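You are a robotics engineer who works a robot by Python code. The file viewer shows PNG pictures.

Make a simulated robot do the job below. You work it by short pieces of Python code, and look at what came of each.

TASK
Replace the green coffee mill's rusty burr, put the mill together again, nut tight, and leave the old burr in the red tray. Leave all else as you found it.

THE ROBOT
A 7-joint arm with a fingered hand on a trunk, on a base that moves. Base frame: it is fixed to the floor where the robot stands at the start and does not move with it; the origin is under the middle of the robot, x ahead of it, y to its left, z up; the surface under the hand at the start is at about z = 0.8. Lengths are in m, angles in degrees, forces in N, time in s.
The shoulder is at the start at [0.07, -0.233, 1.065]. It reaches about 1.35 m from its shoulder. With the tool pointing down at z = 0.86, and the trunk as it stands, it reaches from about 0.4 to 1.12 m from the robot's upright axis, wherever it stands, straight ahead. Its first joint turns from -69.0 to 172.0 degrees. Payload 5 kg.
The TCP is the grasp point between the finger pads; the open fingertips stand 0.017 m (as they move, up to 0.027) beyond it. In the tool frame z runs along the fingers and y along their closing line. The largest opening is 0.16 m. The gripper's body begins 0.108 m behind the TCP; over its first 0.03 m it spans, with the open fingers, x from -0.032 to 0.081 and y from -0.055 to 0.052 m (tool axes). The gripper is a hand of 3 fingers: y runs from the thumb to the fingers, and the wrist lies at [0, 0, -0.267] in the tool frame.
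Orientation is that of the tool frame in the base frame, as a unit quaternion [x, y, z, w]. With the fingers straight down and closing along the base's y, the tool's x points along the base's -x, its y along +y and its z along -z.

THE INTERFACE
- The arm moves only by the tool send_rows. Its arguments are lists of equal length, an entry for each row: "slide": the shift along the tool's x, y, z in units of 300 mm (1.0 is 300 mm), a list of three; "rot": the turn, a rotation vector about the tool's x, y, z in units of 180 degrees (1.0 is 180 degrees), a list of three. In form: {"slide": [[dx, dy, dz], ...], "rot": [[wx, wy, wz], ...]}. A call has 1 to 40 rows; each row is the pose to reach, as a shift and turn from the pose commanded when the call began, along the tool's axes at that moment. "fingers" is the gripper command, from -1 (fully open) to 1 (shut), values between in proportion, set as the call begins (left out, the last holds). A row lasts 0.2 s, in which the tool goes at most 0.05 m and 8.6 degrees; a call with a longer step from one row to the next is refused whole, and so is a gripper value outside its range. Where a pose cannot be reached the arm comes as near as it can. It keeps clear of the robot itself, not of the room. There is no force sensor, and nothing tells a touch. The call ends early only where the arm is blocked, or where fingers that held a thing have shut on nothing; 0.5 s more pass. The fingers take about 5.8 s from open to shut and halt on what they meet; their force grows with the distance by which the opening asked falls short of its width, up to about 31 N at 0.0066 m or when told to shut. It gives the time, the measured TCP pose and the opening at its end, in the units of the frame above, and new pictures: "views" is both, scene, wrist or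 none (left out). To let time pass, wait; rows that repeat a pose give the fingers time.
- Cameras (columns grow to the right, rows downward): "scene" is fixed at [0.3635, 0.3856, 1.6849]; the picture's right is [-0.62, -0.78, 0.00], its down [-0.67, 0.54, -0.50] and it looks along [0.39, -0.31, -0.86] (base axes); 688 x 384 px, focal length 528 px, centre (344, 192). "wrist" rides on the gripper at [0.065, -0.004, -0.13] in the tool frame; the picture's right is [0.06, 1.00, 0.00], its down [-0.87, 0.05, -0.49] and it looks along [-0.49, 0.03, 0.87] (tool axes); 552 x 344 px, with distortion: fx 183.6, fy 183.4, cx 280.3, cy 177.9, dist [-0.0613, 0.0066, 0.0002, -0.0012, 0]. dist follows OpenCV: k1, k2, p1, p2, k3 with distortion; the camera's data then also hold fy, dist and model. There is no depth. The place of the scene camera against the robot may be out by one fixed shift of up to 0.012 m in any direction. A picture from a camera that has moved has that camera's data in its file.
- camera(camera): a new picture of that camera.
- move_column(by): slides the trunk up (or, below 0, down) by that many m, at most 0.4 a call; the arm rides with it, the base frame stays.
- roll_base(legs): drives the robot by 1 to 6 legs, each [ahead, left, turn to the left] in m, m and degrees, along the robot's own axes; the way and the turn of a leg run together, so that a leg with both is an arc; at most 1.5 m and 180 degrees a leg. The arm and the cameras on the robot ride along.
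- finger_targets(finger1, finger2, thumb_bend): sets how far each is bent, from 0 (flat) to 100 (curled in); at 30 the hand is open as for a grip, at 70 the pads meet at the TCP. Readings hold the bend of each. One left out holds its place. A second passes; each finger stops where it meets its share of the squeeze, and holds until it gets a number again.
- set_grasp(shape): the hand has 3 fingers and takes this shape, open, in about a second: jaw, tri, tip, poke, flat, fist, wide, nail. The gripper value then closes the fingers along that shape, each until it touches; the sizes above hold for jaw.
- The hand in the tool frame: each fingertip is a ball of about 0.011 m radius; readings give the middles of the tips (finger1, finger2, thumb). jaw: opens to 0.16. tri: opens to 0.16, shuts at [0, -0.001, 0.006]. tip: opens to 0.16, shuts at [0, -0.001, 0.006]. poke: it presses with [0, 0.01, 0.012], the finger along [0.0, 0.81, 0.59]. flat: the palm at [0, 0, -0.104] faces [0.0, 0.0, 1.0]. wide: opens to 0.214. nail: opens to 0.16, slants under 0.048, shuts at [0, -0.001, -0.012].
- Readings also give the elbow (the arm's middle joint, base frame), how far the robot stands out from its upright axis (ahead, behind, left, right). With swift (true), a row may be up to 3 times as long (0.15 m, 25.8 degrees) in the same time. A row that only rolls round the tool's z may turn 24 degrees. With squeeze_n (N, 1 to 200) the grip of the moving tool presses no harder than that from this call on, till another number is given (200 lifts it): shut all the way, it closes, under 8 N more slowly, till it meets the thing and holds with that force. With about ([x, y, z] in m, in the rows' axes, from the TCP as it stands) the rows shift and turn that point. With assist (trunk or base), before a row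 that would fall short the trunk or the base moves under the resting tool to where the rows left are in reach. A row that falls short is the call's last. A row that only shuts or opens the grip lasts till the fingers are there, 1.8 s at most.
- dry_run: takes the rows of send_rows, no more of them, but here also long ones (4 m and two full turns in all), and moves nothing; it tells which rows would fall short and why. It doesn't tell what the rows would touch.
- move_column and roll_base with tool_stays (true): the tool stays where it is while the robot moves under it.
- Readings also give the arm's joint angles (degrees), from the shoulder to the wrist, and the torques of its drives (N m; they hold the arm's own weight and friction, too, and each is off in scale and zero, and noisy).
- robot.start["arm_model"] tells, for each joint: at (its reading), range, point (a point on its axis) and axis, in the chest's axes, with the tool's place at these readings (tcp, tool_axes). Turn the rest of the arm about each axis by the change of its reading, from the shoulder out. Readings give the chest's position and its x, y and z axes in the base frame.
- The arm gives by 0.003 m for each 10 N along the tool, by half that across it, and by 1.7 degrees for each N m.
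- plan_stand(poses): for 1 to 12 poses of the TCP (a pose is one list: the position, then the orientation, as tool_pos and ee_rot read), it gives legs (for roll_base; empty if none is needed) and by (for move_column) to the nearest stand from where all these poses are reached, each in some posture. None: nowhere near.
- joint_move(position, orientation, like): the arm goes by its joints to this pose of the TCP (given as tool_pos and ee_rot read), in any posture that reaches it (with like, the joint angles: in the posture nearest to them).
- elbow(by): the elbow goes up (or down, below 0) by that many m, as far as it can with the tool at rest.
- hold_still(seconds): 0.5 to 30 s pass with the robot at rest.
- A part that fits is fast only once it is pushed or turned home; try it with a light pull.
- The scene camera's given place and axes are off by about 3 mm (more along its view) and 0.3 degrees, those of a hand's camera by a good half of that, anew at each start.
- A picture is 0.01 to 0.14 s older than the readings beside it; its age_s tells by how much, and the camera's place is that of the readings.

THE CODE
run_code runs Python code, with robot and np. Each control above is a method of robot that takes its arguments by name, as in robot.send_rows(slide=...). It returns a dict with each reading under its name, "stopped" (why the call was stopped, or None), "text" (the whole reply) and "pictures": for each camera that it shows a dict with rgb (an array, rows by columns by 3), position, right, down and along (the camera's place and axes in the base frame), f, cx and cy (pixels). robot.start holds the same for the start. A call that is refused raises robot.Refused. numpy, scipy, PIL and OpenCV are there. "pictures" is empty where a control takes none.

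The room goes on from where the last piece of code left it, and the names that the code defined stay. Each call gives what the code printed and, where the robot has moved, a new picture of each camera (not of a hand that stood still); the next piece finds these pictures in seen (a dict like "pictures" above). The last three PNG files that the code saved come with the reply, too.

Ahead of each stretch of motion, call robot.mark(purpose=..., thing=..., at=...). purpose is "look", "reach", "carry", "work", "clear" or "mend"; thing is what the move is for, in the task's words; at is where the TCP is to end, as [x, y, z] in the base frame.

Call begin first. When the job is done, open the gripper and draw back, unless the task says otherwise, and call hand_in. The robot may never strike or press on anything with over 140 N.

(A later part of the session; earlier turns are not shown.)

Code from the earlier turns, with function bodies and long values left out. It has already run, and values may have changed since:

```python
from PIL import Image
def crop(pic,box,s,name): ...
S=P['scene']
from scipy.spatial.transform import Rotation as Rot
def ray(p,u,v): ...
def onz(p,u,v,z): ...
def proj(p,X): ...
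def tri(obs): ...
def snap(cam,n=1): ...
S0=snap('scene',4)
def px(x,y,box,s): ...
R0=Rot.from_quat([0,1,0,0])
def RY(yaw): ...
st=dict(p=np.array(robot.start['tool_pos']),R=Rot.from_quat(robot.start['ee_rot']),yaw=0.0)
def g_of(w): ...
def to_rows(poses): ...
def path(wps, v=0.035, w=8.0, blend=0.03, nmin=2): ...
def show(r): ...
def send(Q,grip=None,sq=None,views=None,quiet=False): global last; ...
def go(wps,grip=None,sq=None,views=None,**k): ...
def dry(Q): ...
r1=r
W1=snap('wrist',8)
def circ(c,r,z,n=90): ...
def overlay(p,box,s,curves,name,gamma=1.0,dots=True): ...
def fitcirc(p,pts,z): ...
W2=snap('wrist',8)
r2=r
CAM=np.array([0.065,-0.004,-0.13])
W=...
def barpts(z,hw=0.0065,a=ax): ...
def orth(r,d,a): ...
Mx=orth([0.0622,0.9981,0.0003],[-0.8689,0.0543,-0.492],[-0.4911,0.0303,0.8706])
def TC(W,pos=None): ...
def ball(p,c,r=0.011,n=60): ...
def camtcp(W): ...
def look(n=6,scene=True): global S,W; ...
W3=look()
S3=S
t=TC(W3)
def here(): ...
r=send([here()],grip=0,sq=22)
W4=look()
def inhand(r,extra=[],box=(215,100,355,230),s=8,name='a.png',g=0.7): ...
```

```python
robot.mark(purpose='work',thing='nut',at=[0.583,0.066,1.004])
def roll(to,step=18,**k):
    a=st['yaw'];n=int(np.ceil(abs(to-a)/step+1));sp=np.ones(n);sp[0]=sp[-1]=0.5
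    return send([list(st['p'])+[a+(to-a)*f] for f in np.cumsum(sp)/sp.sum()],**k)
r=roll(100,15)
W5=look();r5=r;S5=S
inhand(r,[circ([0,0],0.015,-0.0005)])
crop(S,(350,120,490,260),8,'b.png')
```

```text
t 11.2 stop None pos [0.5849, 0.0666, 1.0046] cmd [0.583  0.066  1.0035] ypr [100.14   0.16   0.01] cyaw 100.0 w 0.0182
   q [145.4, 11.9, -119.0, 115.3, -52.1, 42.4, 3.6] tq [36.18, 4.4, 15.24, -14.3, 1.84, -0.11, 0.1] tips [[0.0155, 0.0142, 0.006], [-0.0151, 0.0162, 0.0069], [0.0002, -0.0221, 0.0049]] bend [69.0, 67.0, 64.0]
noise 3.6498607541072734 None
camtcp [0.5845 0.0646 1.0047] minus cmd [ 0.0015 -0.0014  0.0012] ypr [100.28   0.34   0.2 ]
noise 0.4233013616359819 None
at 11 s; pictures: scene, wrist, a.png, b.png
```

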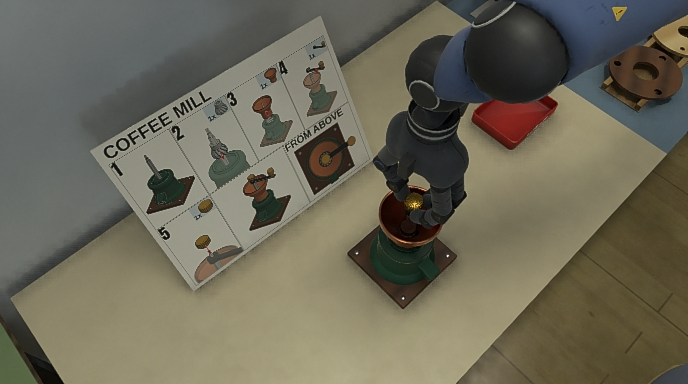

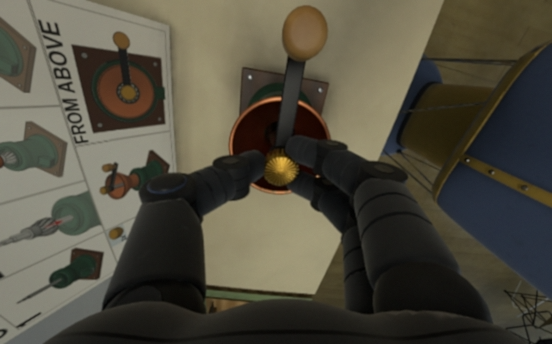

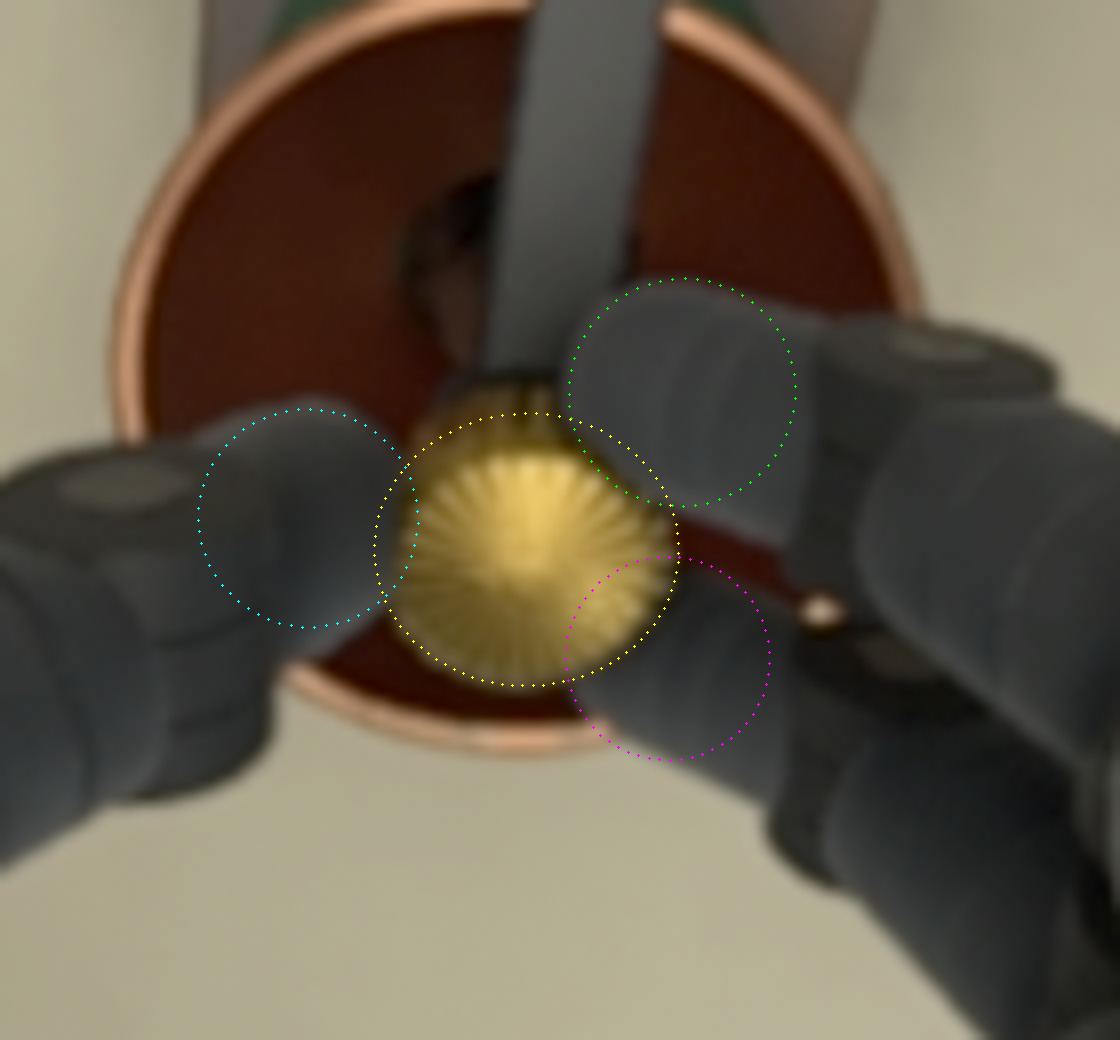

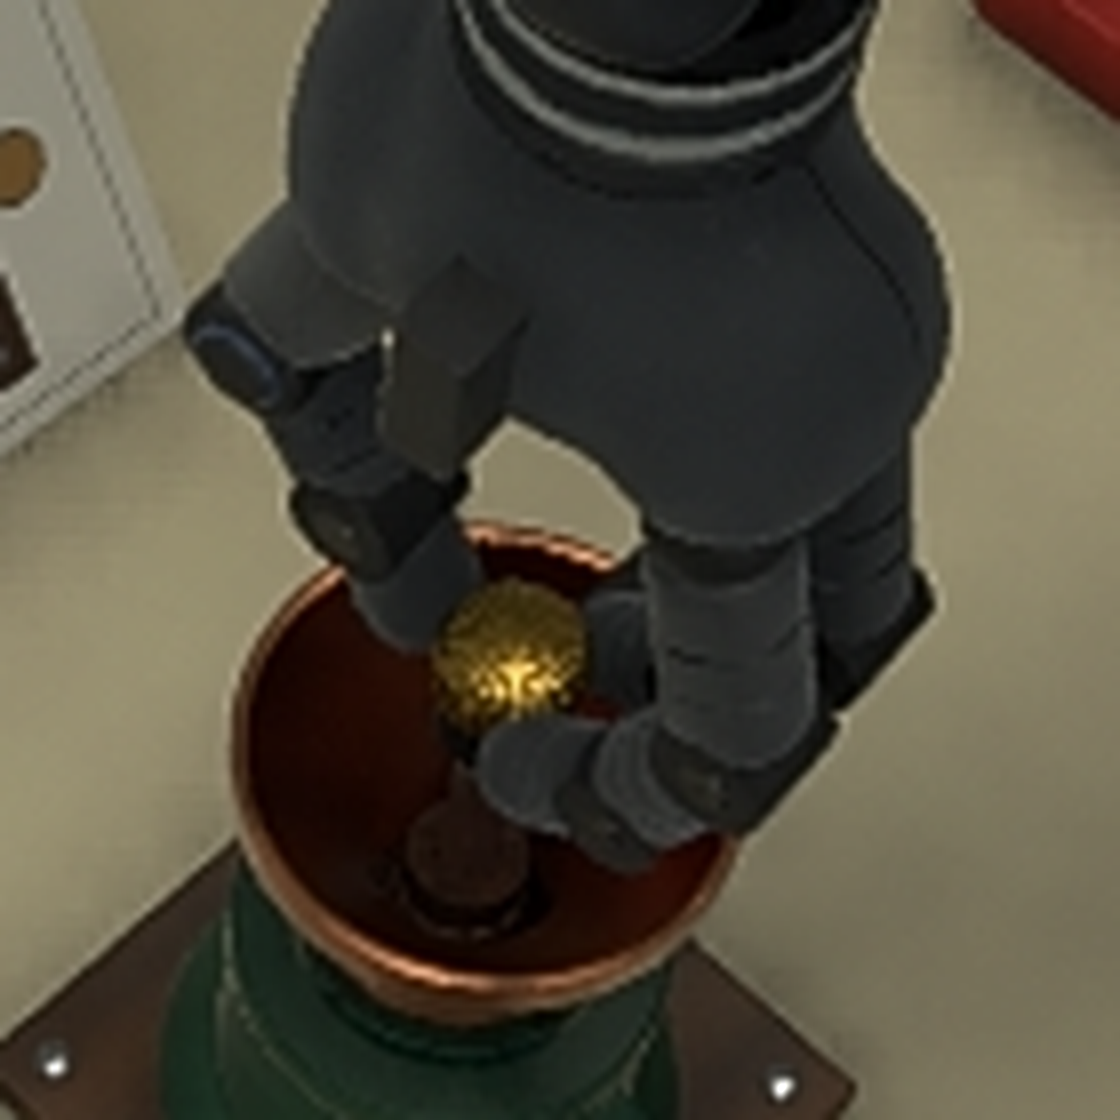

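```python
print(last["joints allow a turn about the tool's z of"])
r=roll(262,18)
print(last.get("joints allow a turn about the tool's z of"))
W6=look();r6=r;S6=S
inhand(r,[circ([0,0],0.015,-0.0005)])
def strip(pics,box,s,name,g=0.7):
    Image.fromarray(np.hstack([overlay(p,box,s,[],None,g) for p in pics])).save(name)
strip([S0,S5,S6],(395,180,435,240),12,'b.png')
```

```text
[170.0, -190.0]
t 13.6 stop None pos [0.5844, 0.069, 1.0045] cmd [0.583  0.066  1.0035] ypr [-97.7   -0.08   0.09] cyaw 262.0 w 0.0183
   q [149.8, 9.7, -124.5, 115.9, -43.8, 43.7, -155.9] tq [35.32, 6.95, 9.36, -14.5, -1.03, 0.5, -0.12] tips [[0.0155, 0.0142, 0.006], [-0.0151, 0.0162, 0.0069], [0.0002, -0.0221, 0.0049]] bend [69.0, 67.0, 64.0]
[330.0, -20.0]
noise 3.832527570472994 None
camtcp [0.5848 0.067  1.0049] minus cmd [0.0018 0.001  0.0014] ypr [-97.78   0.03   0.16]
noise 0.4242615219234496 None
at 14 s; pictures: scene, wrist, a.png, b.png
```

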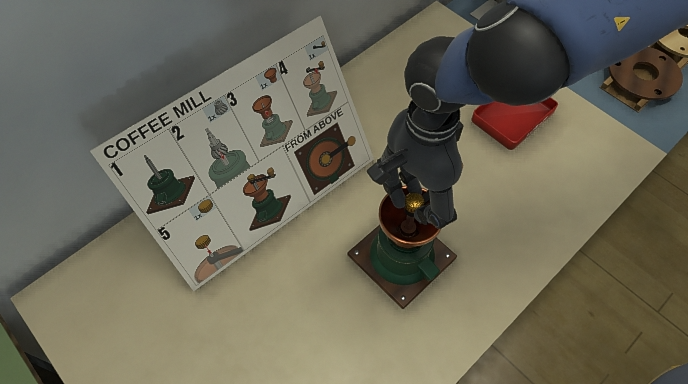

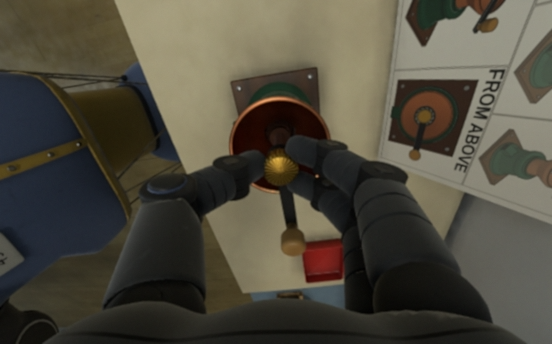

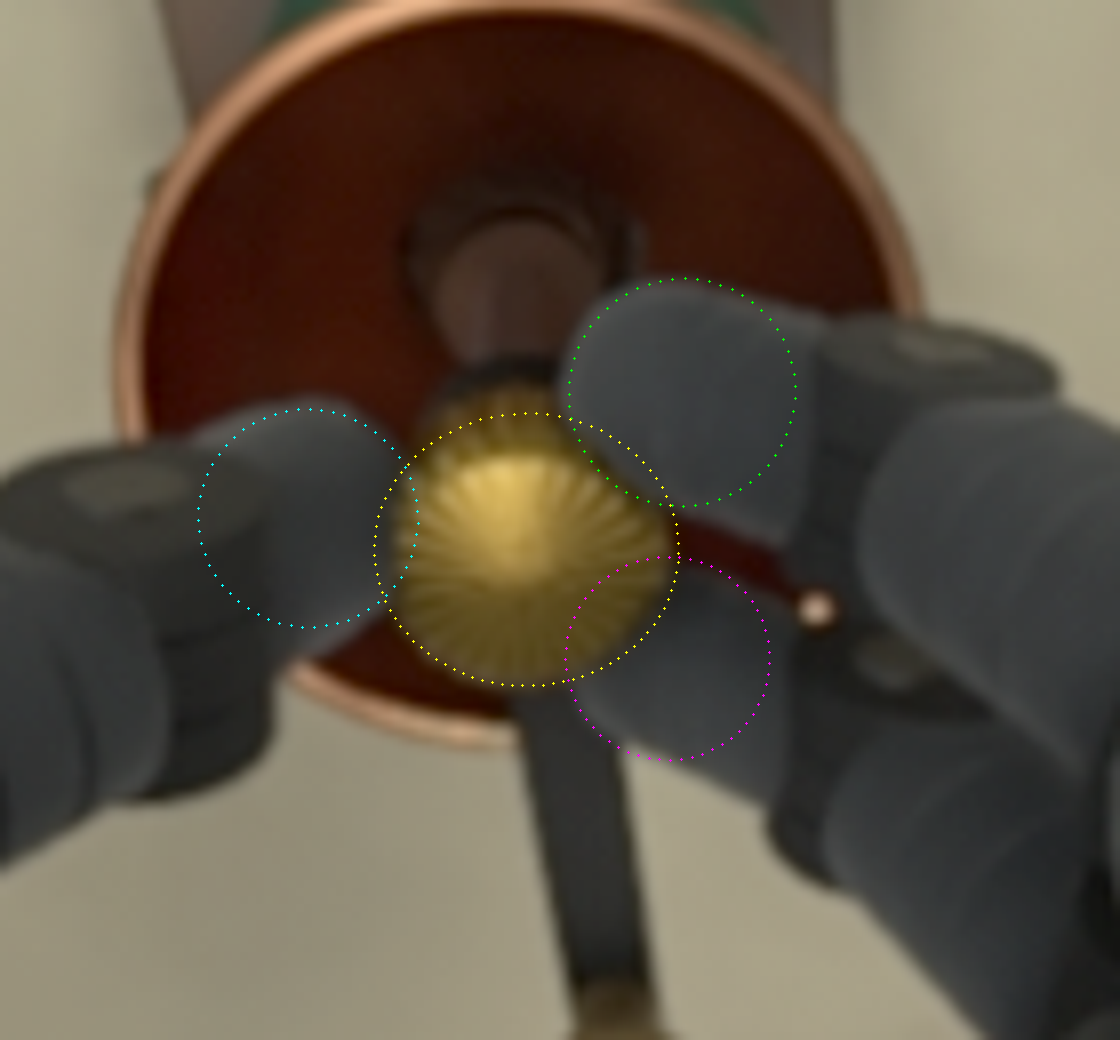

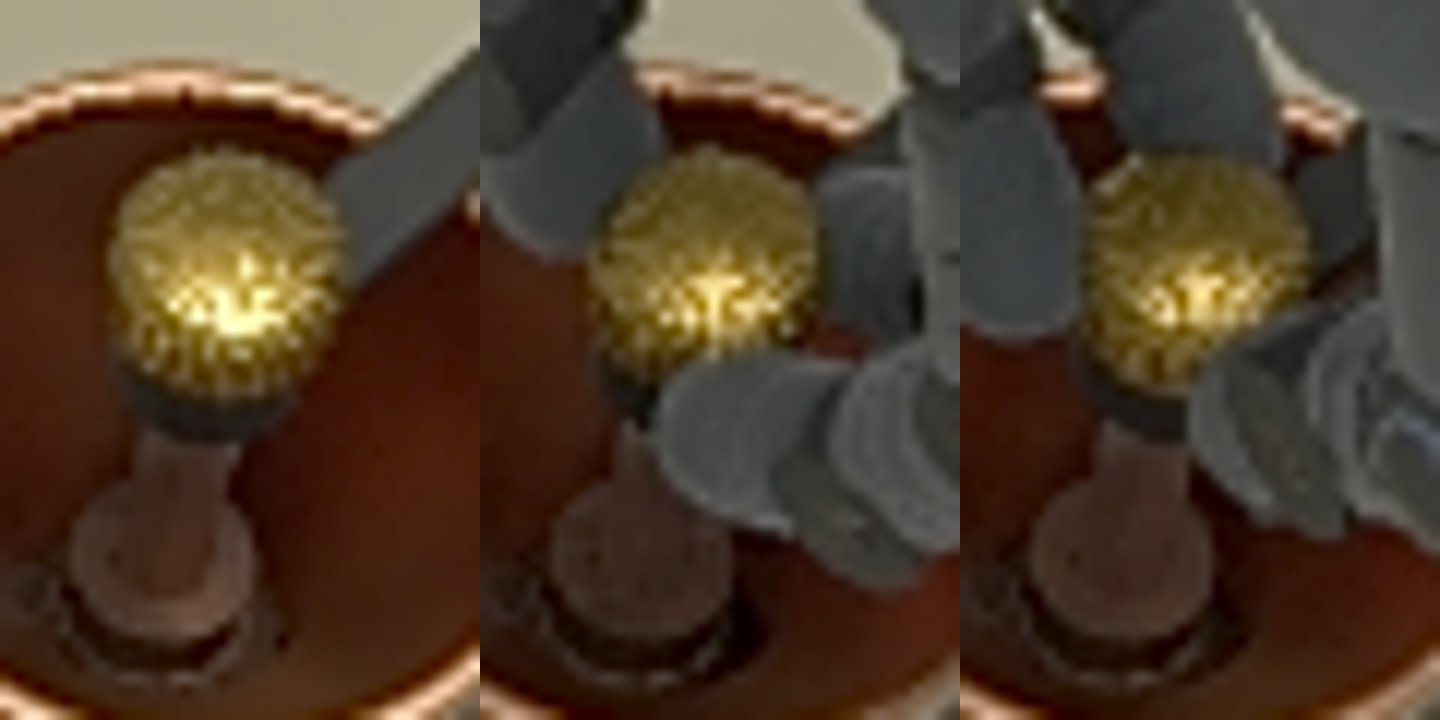

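```python
r=go([(0.583,0.066,1.0075,262)])
W7=look();r7=r;S7=S
strip([W6,W7],(235,90,330,205),8,'a.png')
strip([S0,S6,S7],(395,180,435,240),12,'b.png')
```

```text
t 14.3 stop None pos [0.5845, 0.0681, 1.0068] cmd [0.583  0.066  1.0075] ypr [-97.87   0.     0.  ] cyaw 262.0 w 0.0184
   q [149.9, 9.7, -124.3, 115.9, -43.9, 43.8, -155.8] tq [38.86, 9.78, 11.43, -15.58, -0.8, 0.73, 0.03] tips [[0.0155, 0.0142, 0.006], [-0.0151, 0.0162, 0.0069], [0.0002, -0.0221, 0.0049]] bend [69.0, 67.0, 64.0]
noise 1.6278898993484376 None
camtcp [0.5859 0.0675 1.0063] minus cmd [ 0.0029  0.0015 -0.0012] ypr [-97.7    0.12   0.12]
noise 0.4236218356346899 None
at 14 s; pictures: scene, wrist, a.png, b.png
```

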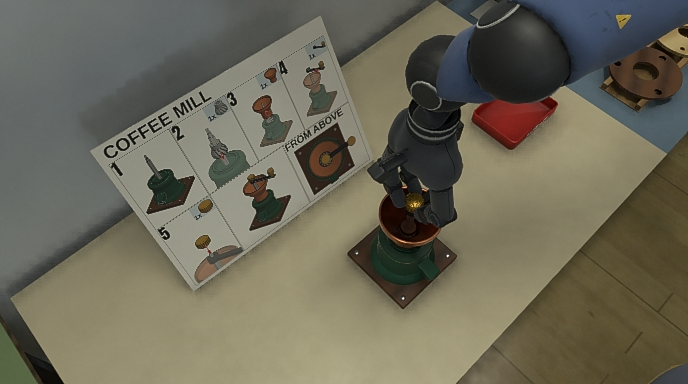

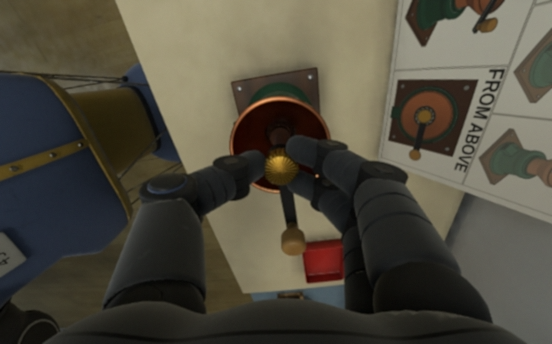

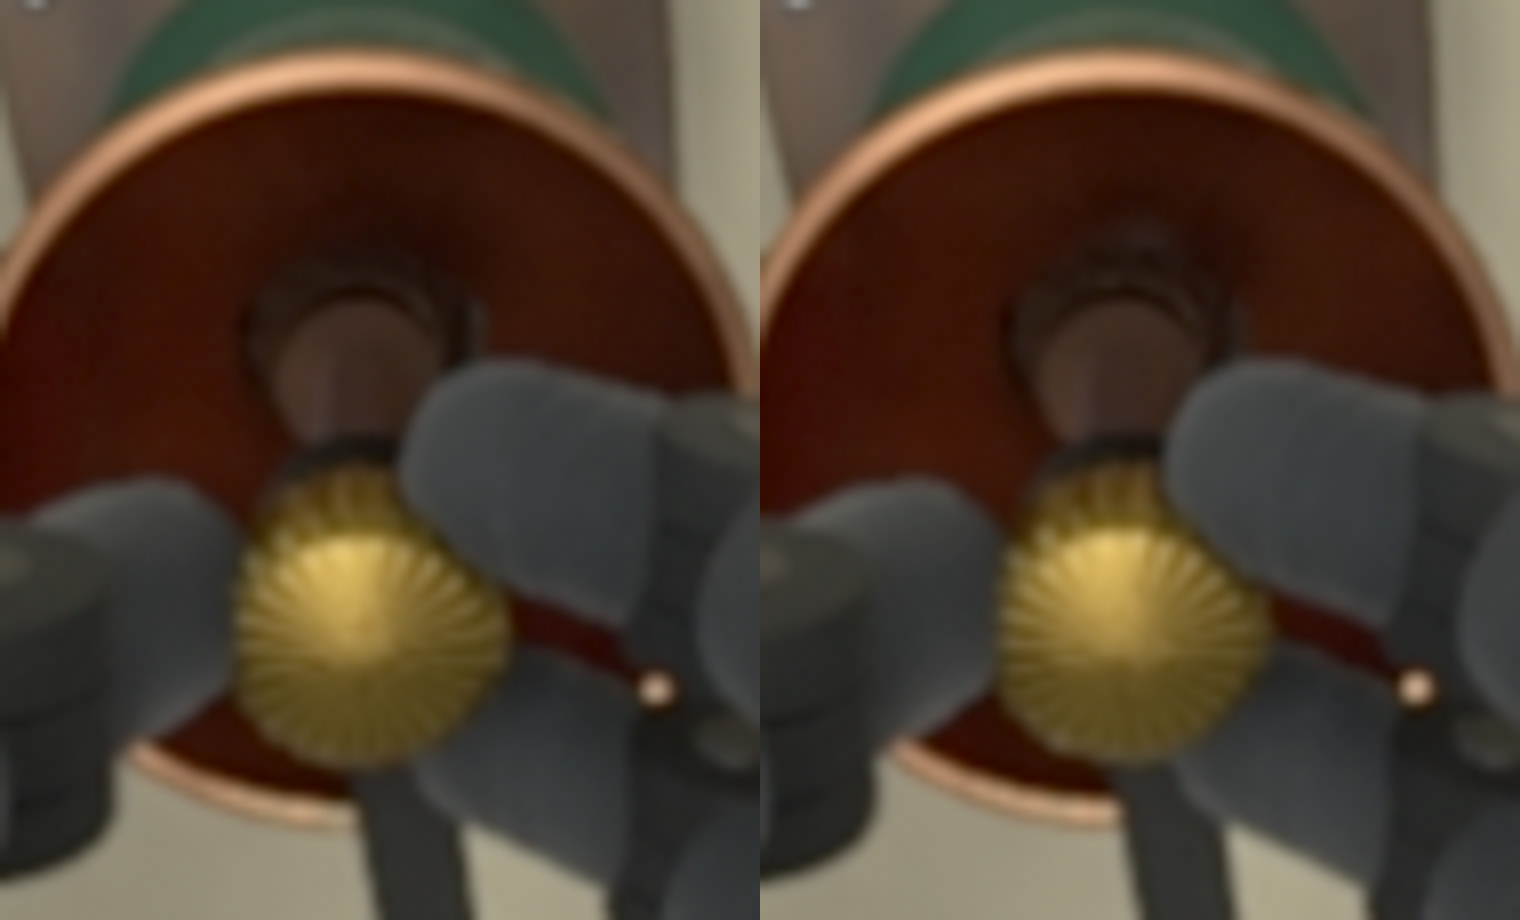

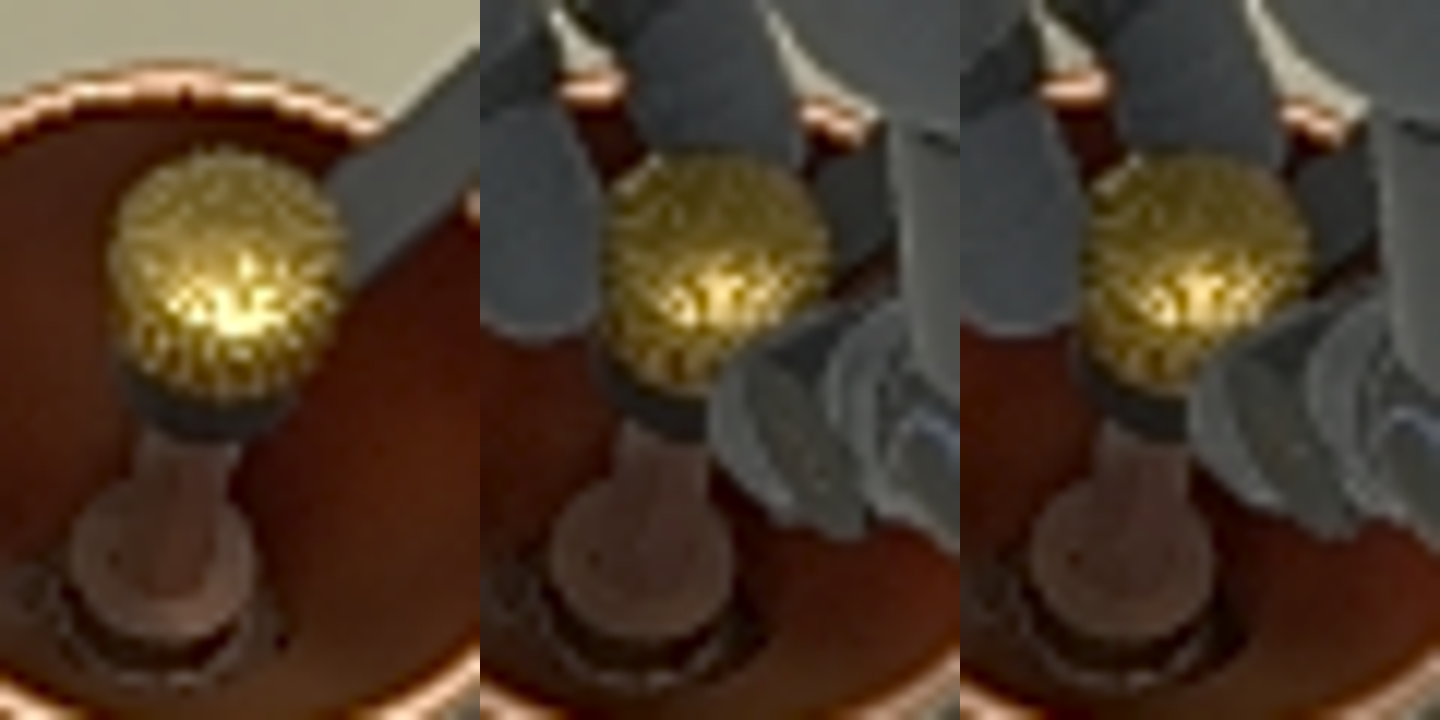

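```python
r=send([[0.583,0.066,z,262] for z in (1.0055,1.004,1.0035)],grip=0.040)
r=roll(-58,23)
print(last.get("joints allow a turn about the tool's z of"))
W8=look();r8=r;S8=S
inhand(r,[circ([0,0],0.015,-0.0005)])
```

```text
t 15.4 stop None pos [0.5848, 0.0685, 1.0056] cmd [0.583  0.066  1.0035] ypr [-98.19   0.08  -0.09] cyaw 262 w 0.0413
   q [149.7, 9.7, -124.4, 115.9, -44.0, 43.7, -155.6] tq [32.8, 5.25, 11.08, -14.82, 0.04, -0.22, 0.02] tips [[0.014, 0.0323, 0.0058], [-0.0149, 0.0299, 0.0057], [0.0002, -0.0321, 0.0055]] bend [60.0, 60.0, 60.0]
t 19.2 stop None pos [0.584, 0.0682, 1.0051] cmd [0.583  0.066  1.0035] ypr [-57.8   -0.1    0.06] cyaw -58.0 w 0.0413
   q [133.1, 16.0, -103.2, 114.1, -71.7, 36.9, 157.2] tq [38.4, 3.2, 14.94, -11.6, 0.24, -0.25, 0.04] tips [[0.0156, 0.0311, 0.0064], [-0.0149, 0.0299, 0.0057], [0.0002, -0.0321, 0.0055]] bend [60.0, 60.0, 60.0]
[10.0, -340.0]
noise 2.794611585891352 None
camtcp [0.5836 0.0678 1.0042] minus cmd [0.0006 0.0018 0.0007] ypr [-57.87   0.02   0.14]
noise 0.42304586563307495 None
at 19 s; pictures: scene, wrist, a.png
```

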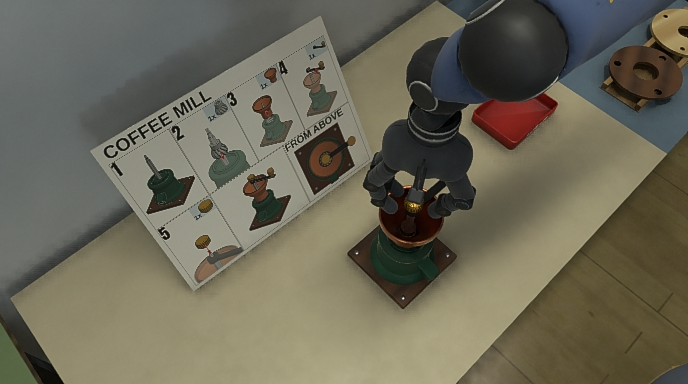

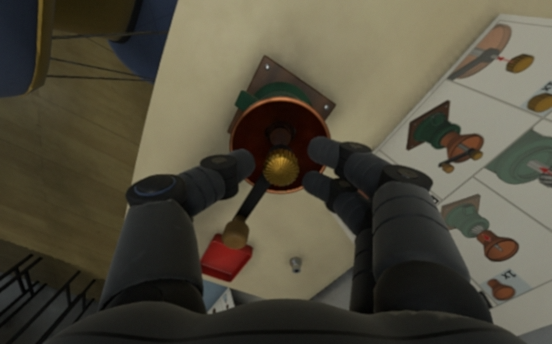

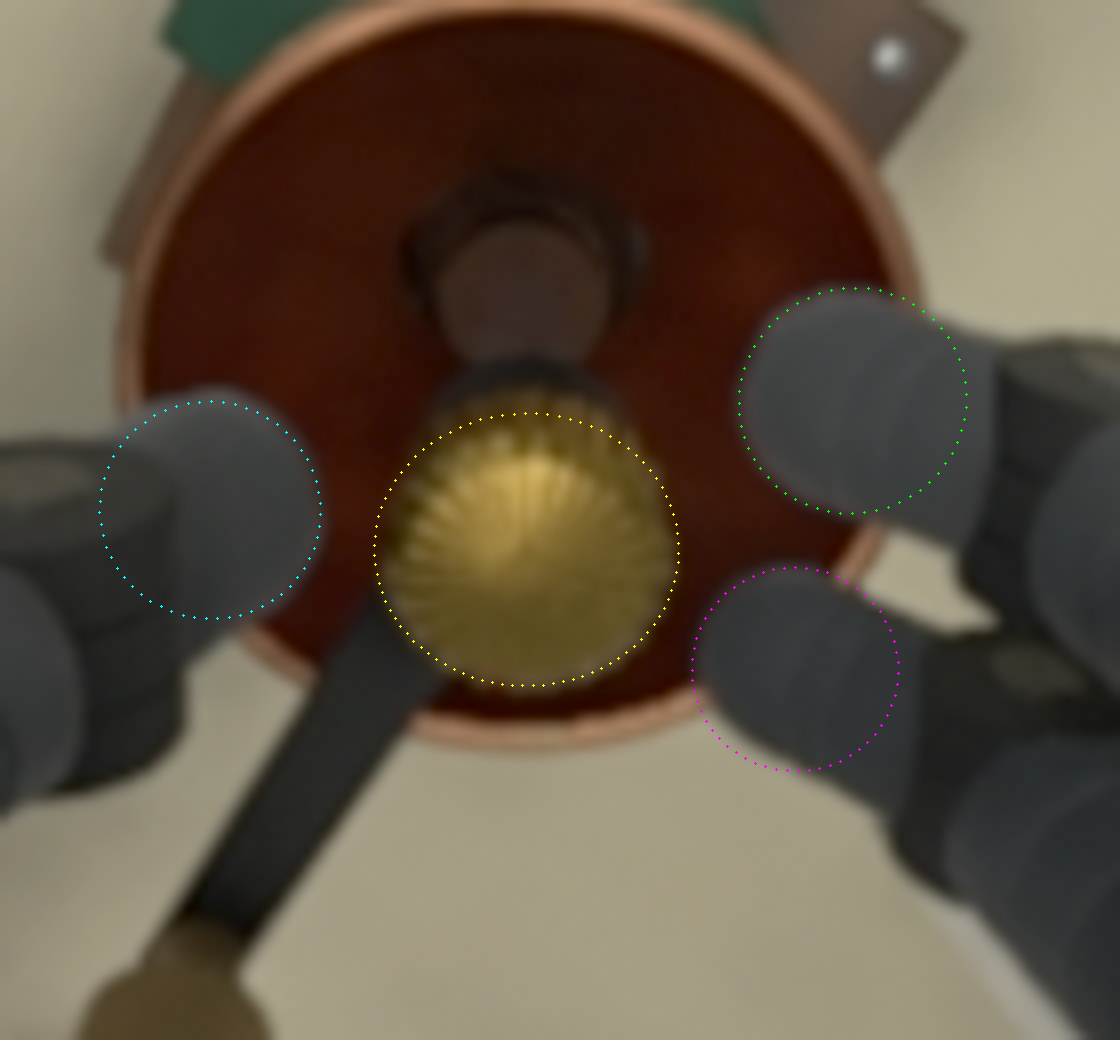

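```python
strip([W3,W8],(250,125,310,195),12,'a.png')
strip([S0,S3,S8],(400,190,428,222),18,'b.png')
for p in (S0,S3,S6,S7,S8):
    a=p['rgb'][206:219,410:414].astype(float).mean(1);print((a[:,0]-a[:,2]).round())
for p in (W3,W4,W6,W8):
    a=p['rgb'][140:156,278:283].astype(float).mean(1);print((a[:,0]-a[:,2]).round())
```

```text
[94. 96. 82. 69. 59. 48. 36. 18.  8.  6. 10. 17. 22.]
[100.  84.  70.  62.  56.  49.  36.  17.   5.   3.   7.  13.  17.]
[96. 74. 62. 51. 45. 37. 24. 11.  4.  4.  9. 16. 19.]
[97. 76. 62. 50. 46. 38. 24. 10.  4.  4.  9. 15. 19.]
[102.  81.  68.  57.  52.  44.  30.  13.   4.   4.   9.  15.  18.]
[16. 16. 16. 13. 10.  6.  6. 10. 19. 30. 39. 43. 47. 52. 58. 67.]
[15. 15. 14. 12.  8.  5.  4.  8. 16. 25. 32. 36. 41. 48. 56. 67.]
[19. 19. 17. 15. 10.  6.  6. 12. 22. 34. 41. 46. 49. 52. 55. 62.]
[15. 14. 14. 12.  8.  5.  4.  8. 17. 27. 36. 42. 46. 50. 57. 65.]
at 19 s; pictures: a.png, b.png
```

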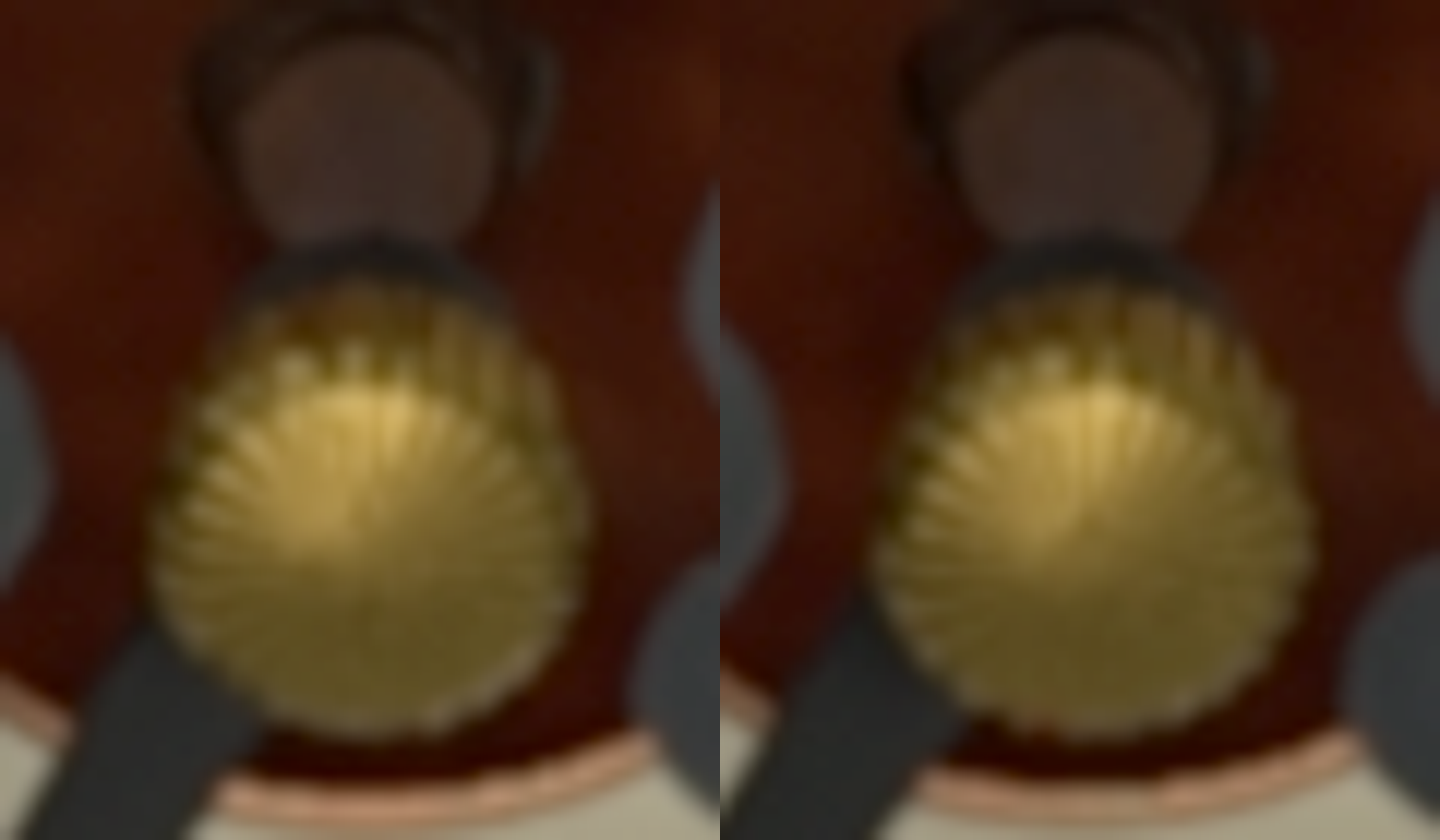

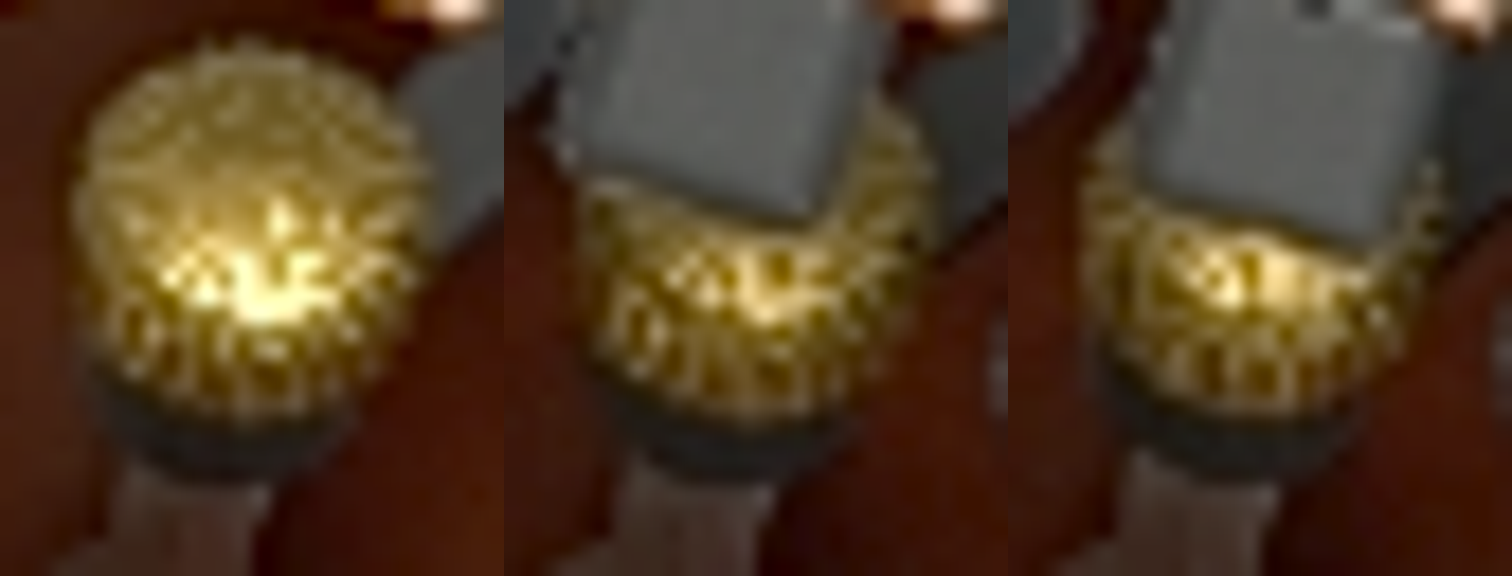

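```python
def rollrows(p,a,to,step):
    n=int(np.ceil(abs(to-a)/step+0.5));sp=np.ones(n);sp[0]=0.5
    return [list(p)+[a+(to-a)*f] for f in np.cumsum(sp)/sp.sum()]
def unscrew(to=262,lift=0.005):
    send([here()],grip=0,sq=22)
    p=st['p'].copy()
    Q=rollrows(p,st['yaw'],to-16,20)+[list(p+[0,0,lift/2])+[to-8],list(p+[0,0,lift])+[to]]
    return send(Q)
r=unscrew()
W9=look();r9=r;S9=S
strip([W7,W9],(235,90,330,205),8,'a.png')
strip([S0,S7,S9],(395,180,435,240),12,'b.png')
for p in (S0,S7,S9):
    a=p['rgb'][206:219,410:414].astype(float).mean(1);print((a[:,0]-a[:,2]).round())
```

```text
t 21.4 stop None pos [0.5836, 0.068, 1.0049] cmd [0.583  0.066  1.0035] ypr [-57.9   -0.04   0.16] cyaw -58.0 w 0.0177
   q [133.0, 16.0, -103.1, 114.2, -71.8, 36.9, 157.3] tq [39.64, 3.0, 15.53, -12.37, 0.25, -0.38, -0.04] tips [[0.0147, 0.0154, 0.0058], [-0.0141, 0.0178, 0.0063], [-0.0002, -0.0221, 0.0058]] bend [68.0, 67.0, 65.0]
t 25.4 stop None pos [0.5851, 0.0693, 1.0069] cmd [0.583  0.066  1.0085] ypr [-97.54   0.09   0.08] cyaw 262 w 0.0171
   q [153.2, 7.8, -128.6, 116.4, -37.4, 44.7, -154.1] tq [37.46, 9.97, 9.58, -17.66, -0.99, 0.31, -0.03] tips [[0.0147, 0.0154, 0.0058], [-0.0153, 0.0171, 0.0062], [0.0002, -0.022, 0.0038]] bend [68.0, 67.0, 65.0]
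noise 2.789263365236228 None
camtcp [0.5831 0.0678 1.0078] minus cmd [ 0.0001  0.0018 -0.0007] ypr [-97.52   0.2    0.07]
noise 0.4234521358204134 None
[94. 96. 82. 69. 59. 48. 36. 18.  8.  6. 10. 17. 22.]
[97. 76. 62. 50. 46. 38. 24. 10.  4.  4.  9. 15. 19.]
[96. 70. 53. 39. 36. 27. 15.  6.  2.  4.  9. 16. 18.]
at 25 s; pictures: scene, wrist, a.png, b.png
```

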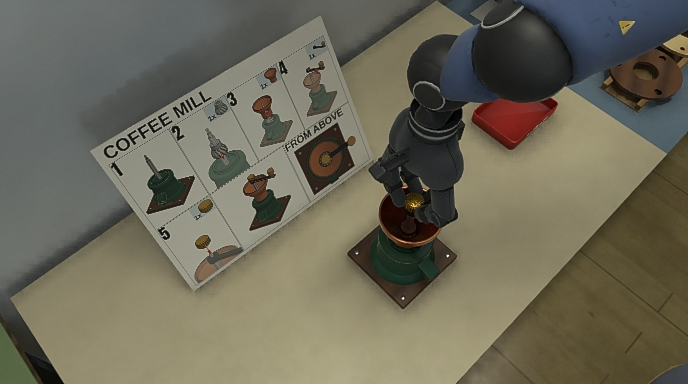

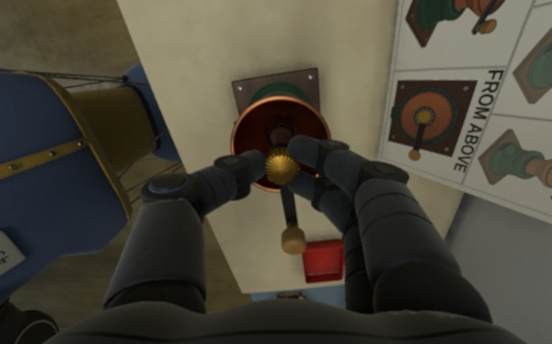

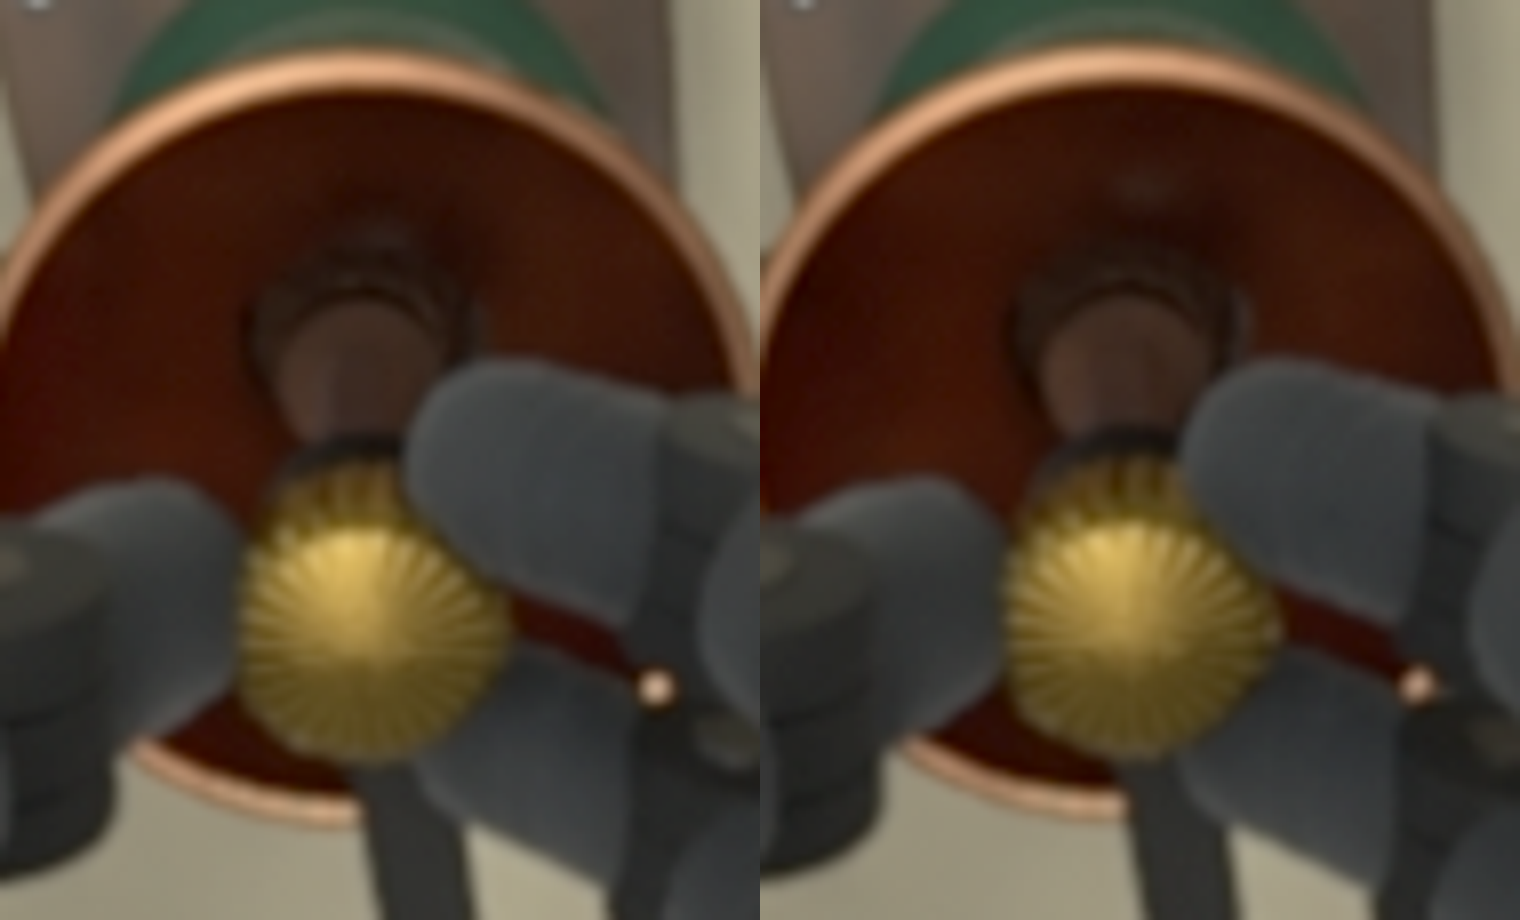

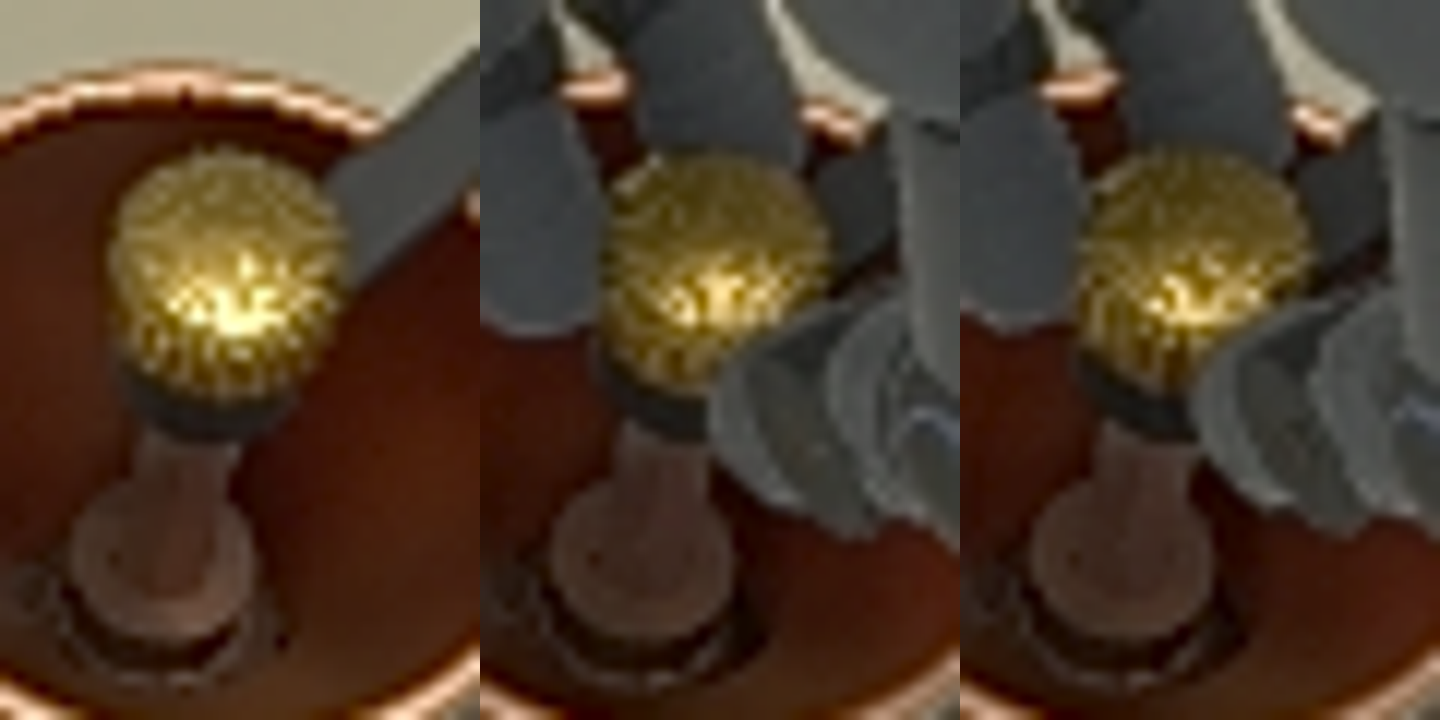

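```python
r=send([[0.583,0.066,z,262] for z in (1.006,1.0045,1.004)],grip=0.040)
r=roll(-58,23)
r=unscrew()
W10=look();r10=r;S10=S
strip([W9,W10],(235,90,330,205),8,'a.png')
strip([S0,S9,S10],(395,180,435,240),12,'b.png')
for p in (S0,S7,S9,S10):
    a=p['rgb'][206:219,410:414].astype(float).mean(1);print((a[:,0]-a[:,2]).round())
```

```text
t 26.5 stop None pos [0.5848, 0.0688, 1.0069] cmd [0.583 0.066 1.004] ypr [-97.86   0.33   0.14] cyaw 262 w 0.0412
   q [151.1, 9.2, -126.0, 116.2, -41.4, 44.1, -155.0] tq [32.53, 6.55, 9.92, -14.68, 0.11, -0.12, -0.04] tips [[0.0145, 0.0316, 0.0058], [-0.0152, 0.0301, 0.0056], [0.0009, -0.0326, 0.0042]] bend [60.0, 60.0, 60.0]
t 30.2 stop None pos [0.5849, 0.0689, 1.0066] cmd [0.583 0.066 1.004] ypr [-58.31   0.     0.  ] cyaw -58.0 w 0.0412
   q [132.7, 16.2, -102.6, 113.9, -72.4, 37.1, 157.3] tq [37.66, 2.11, 13.83, -12.14, 0.18, -0.21, -0.04] tips [[0.0145, 0.0316, 0.0058], [-0.0148, 0.0309, 0.0063], [0.0009, -0.0326, 0.0042]] bend [60.0, 60.0, 60.0]
t 32.2 stop None pos [0.5838, 0.0678, 1.0049] cmd [0.583 0.066 1.004] ypr [-58.05   0.21   0.14] cyaw -58.0 w 0.0181
   q [132.6, 16.3, -102.6, 114.1, -72.3, 36.9, 157.1] tq [38.93, 3.13, 15.3, -11.89, 0.01, -0.06, 0.02] tips [[0.0147, 0.016, 0.0056], [-0.0159, 0.0173, 0.0065], [0.0004, -0.0221, 0.0042]] bend [67.0, 67.0, 65.0]
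t 36.3 stop None pos [0.583, 0.07, 1.0086] cmd [0.583 0.066 1.009] ypr [-97.46   0.08  -0.09] cyaw 262 w 0.0158
   q [154.4, 6.9, -130.2, 116.4, -34.7, 45.3, -153.2] tq [34.44, 10.11, 9.36, -14.8, -0.09, 0.94, -0.05] tips [[0.0147, 0.016, 0.0056], [-0.0157, 0.0179, 0.0071], [0.0003, -0.0201, 0.0038]] bend [68.0, 66.0, 65.0]
noise 4.5851287621372245 None
camtcp [0.5827 0.0687 1.0081] minus cmd [-0.0003  0.0027 -0.0009] ypr [-97.61   0.22  -0.06]
noise 0.4235966014615633 None
[94. 96. 82. 69. 59. 48. 36. 18.  8.  6. 10. 17. 22.]
[97. 76. 62. 50. 46. 38. 24. 10.  4.  4.  9. 15. 19.]
[96. 70. 53. 39. 36. 27. 15.  6.  2.  4.  9. 16. 18.]
[82. 62. 52. 42. 36. 28. 14.  6.  3.  4.  9. 16. 20.]
at 36 s; pictures: scene, wrist, a.png, b.png
```

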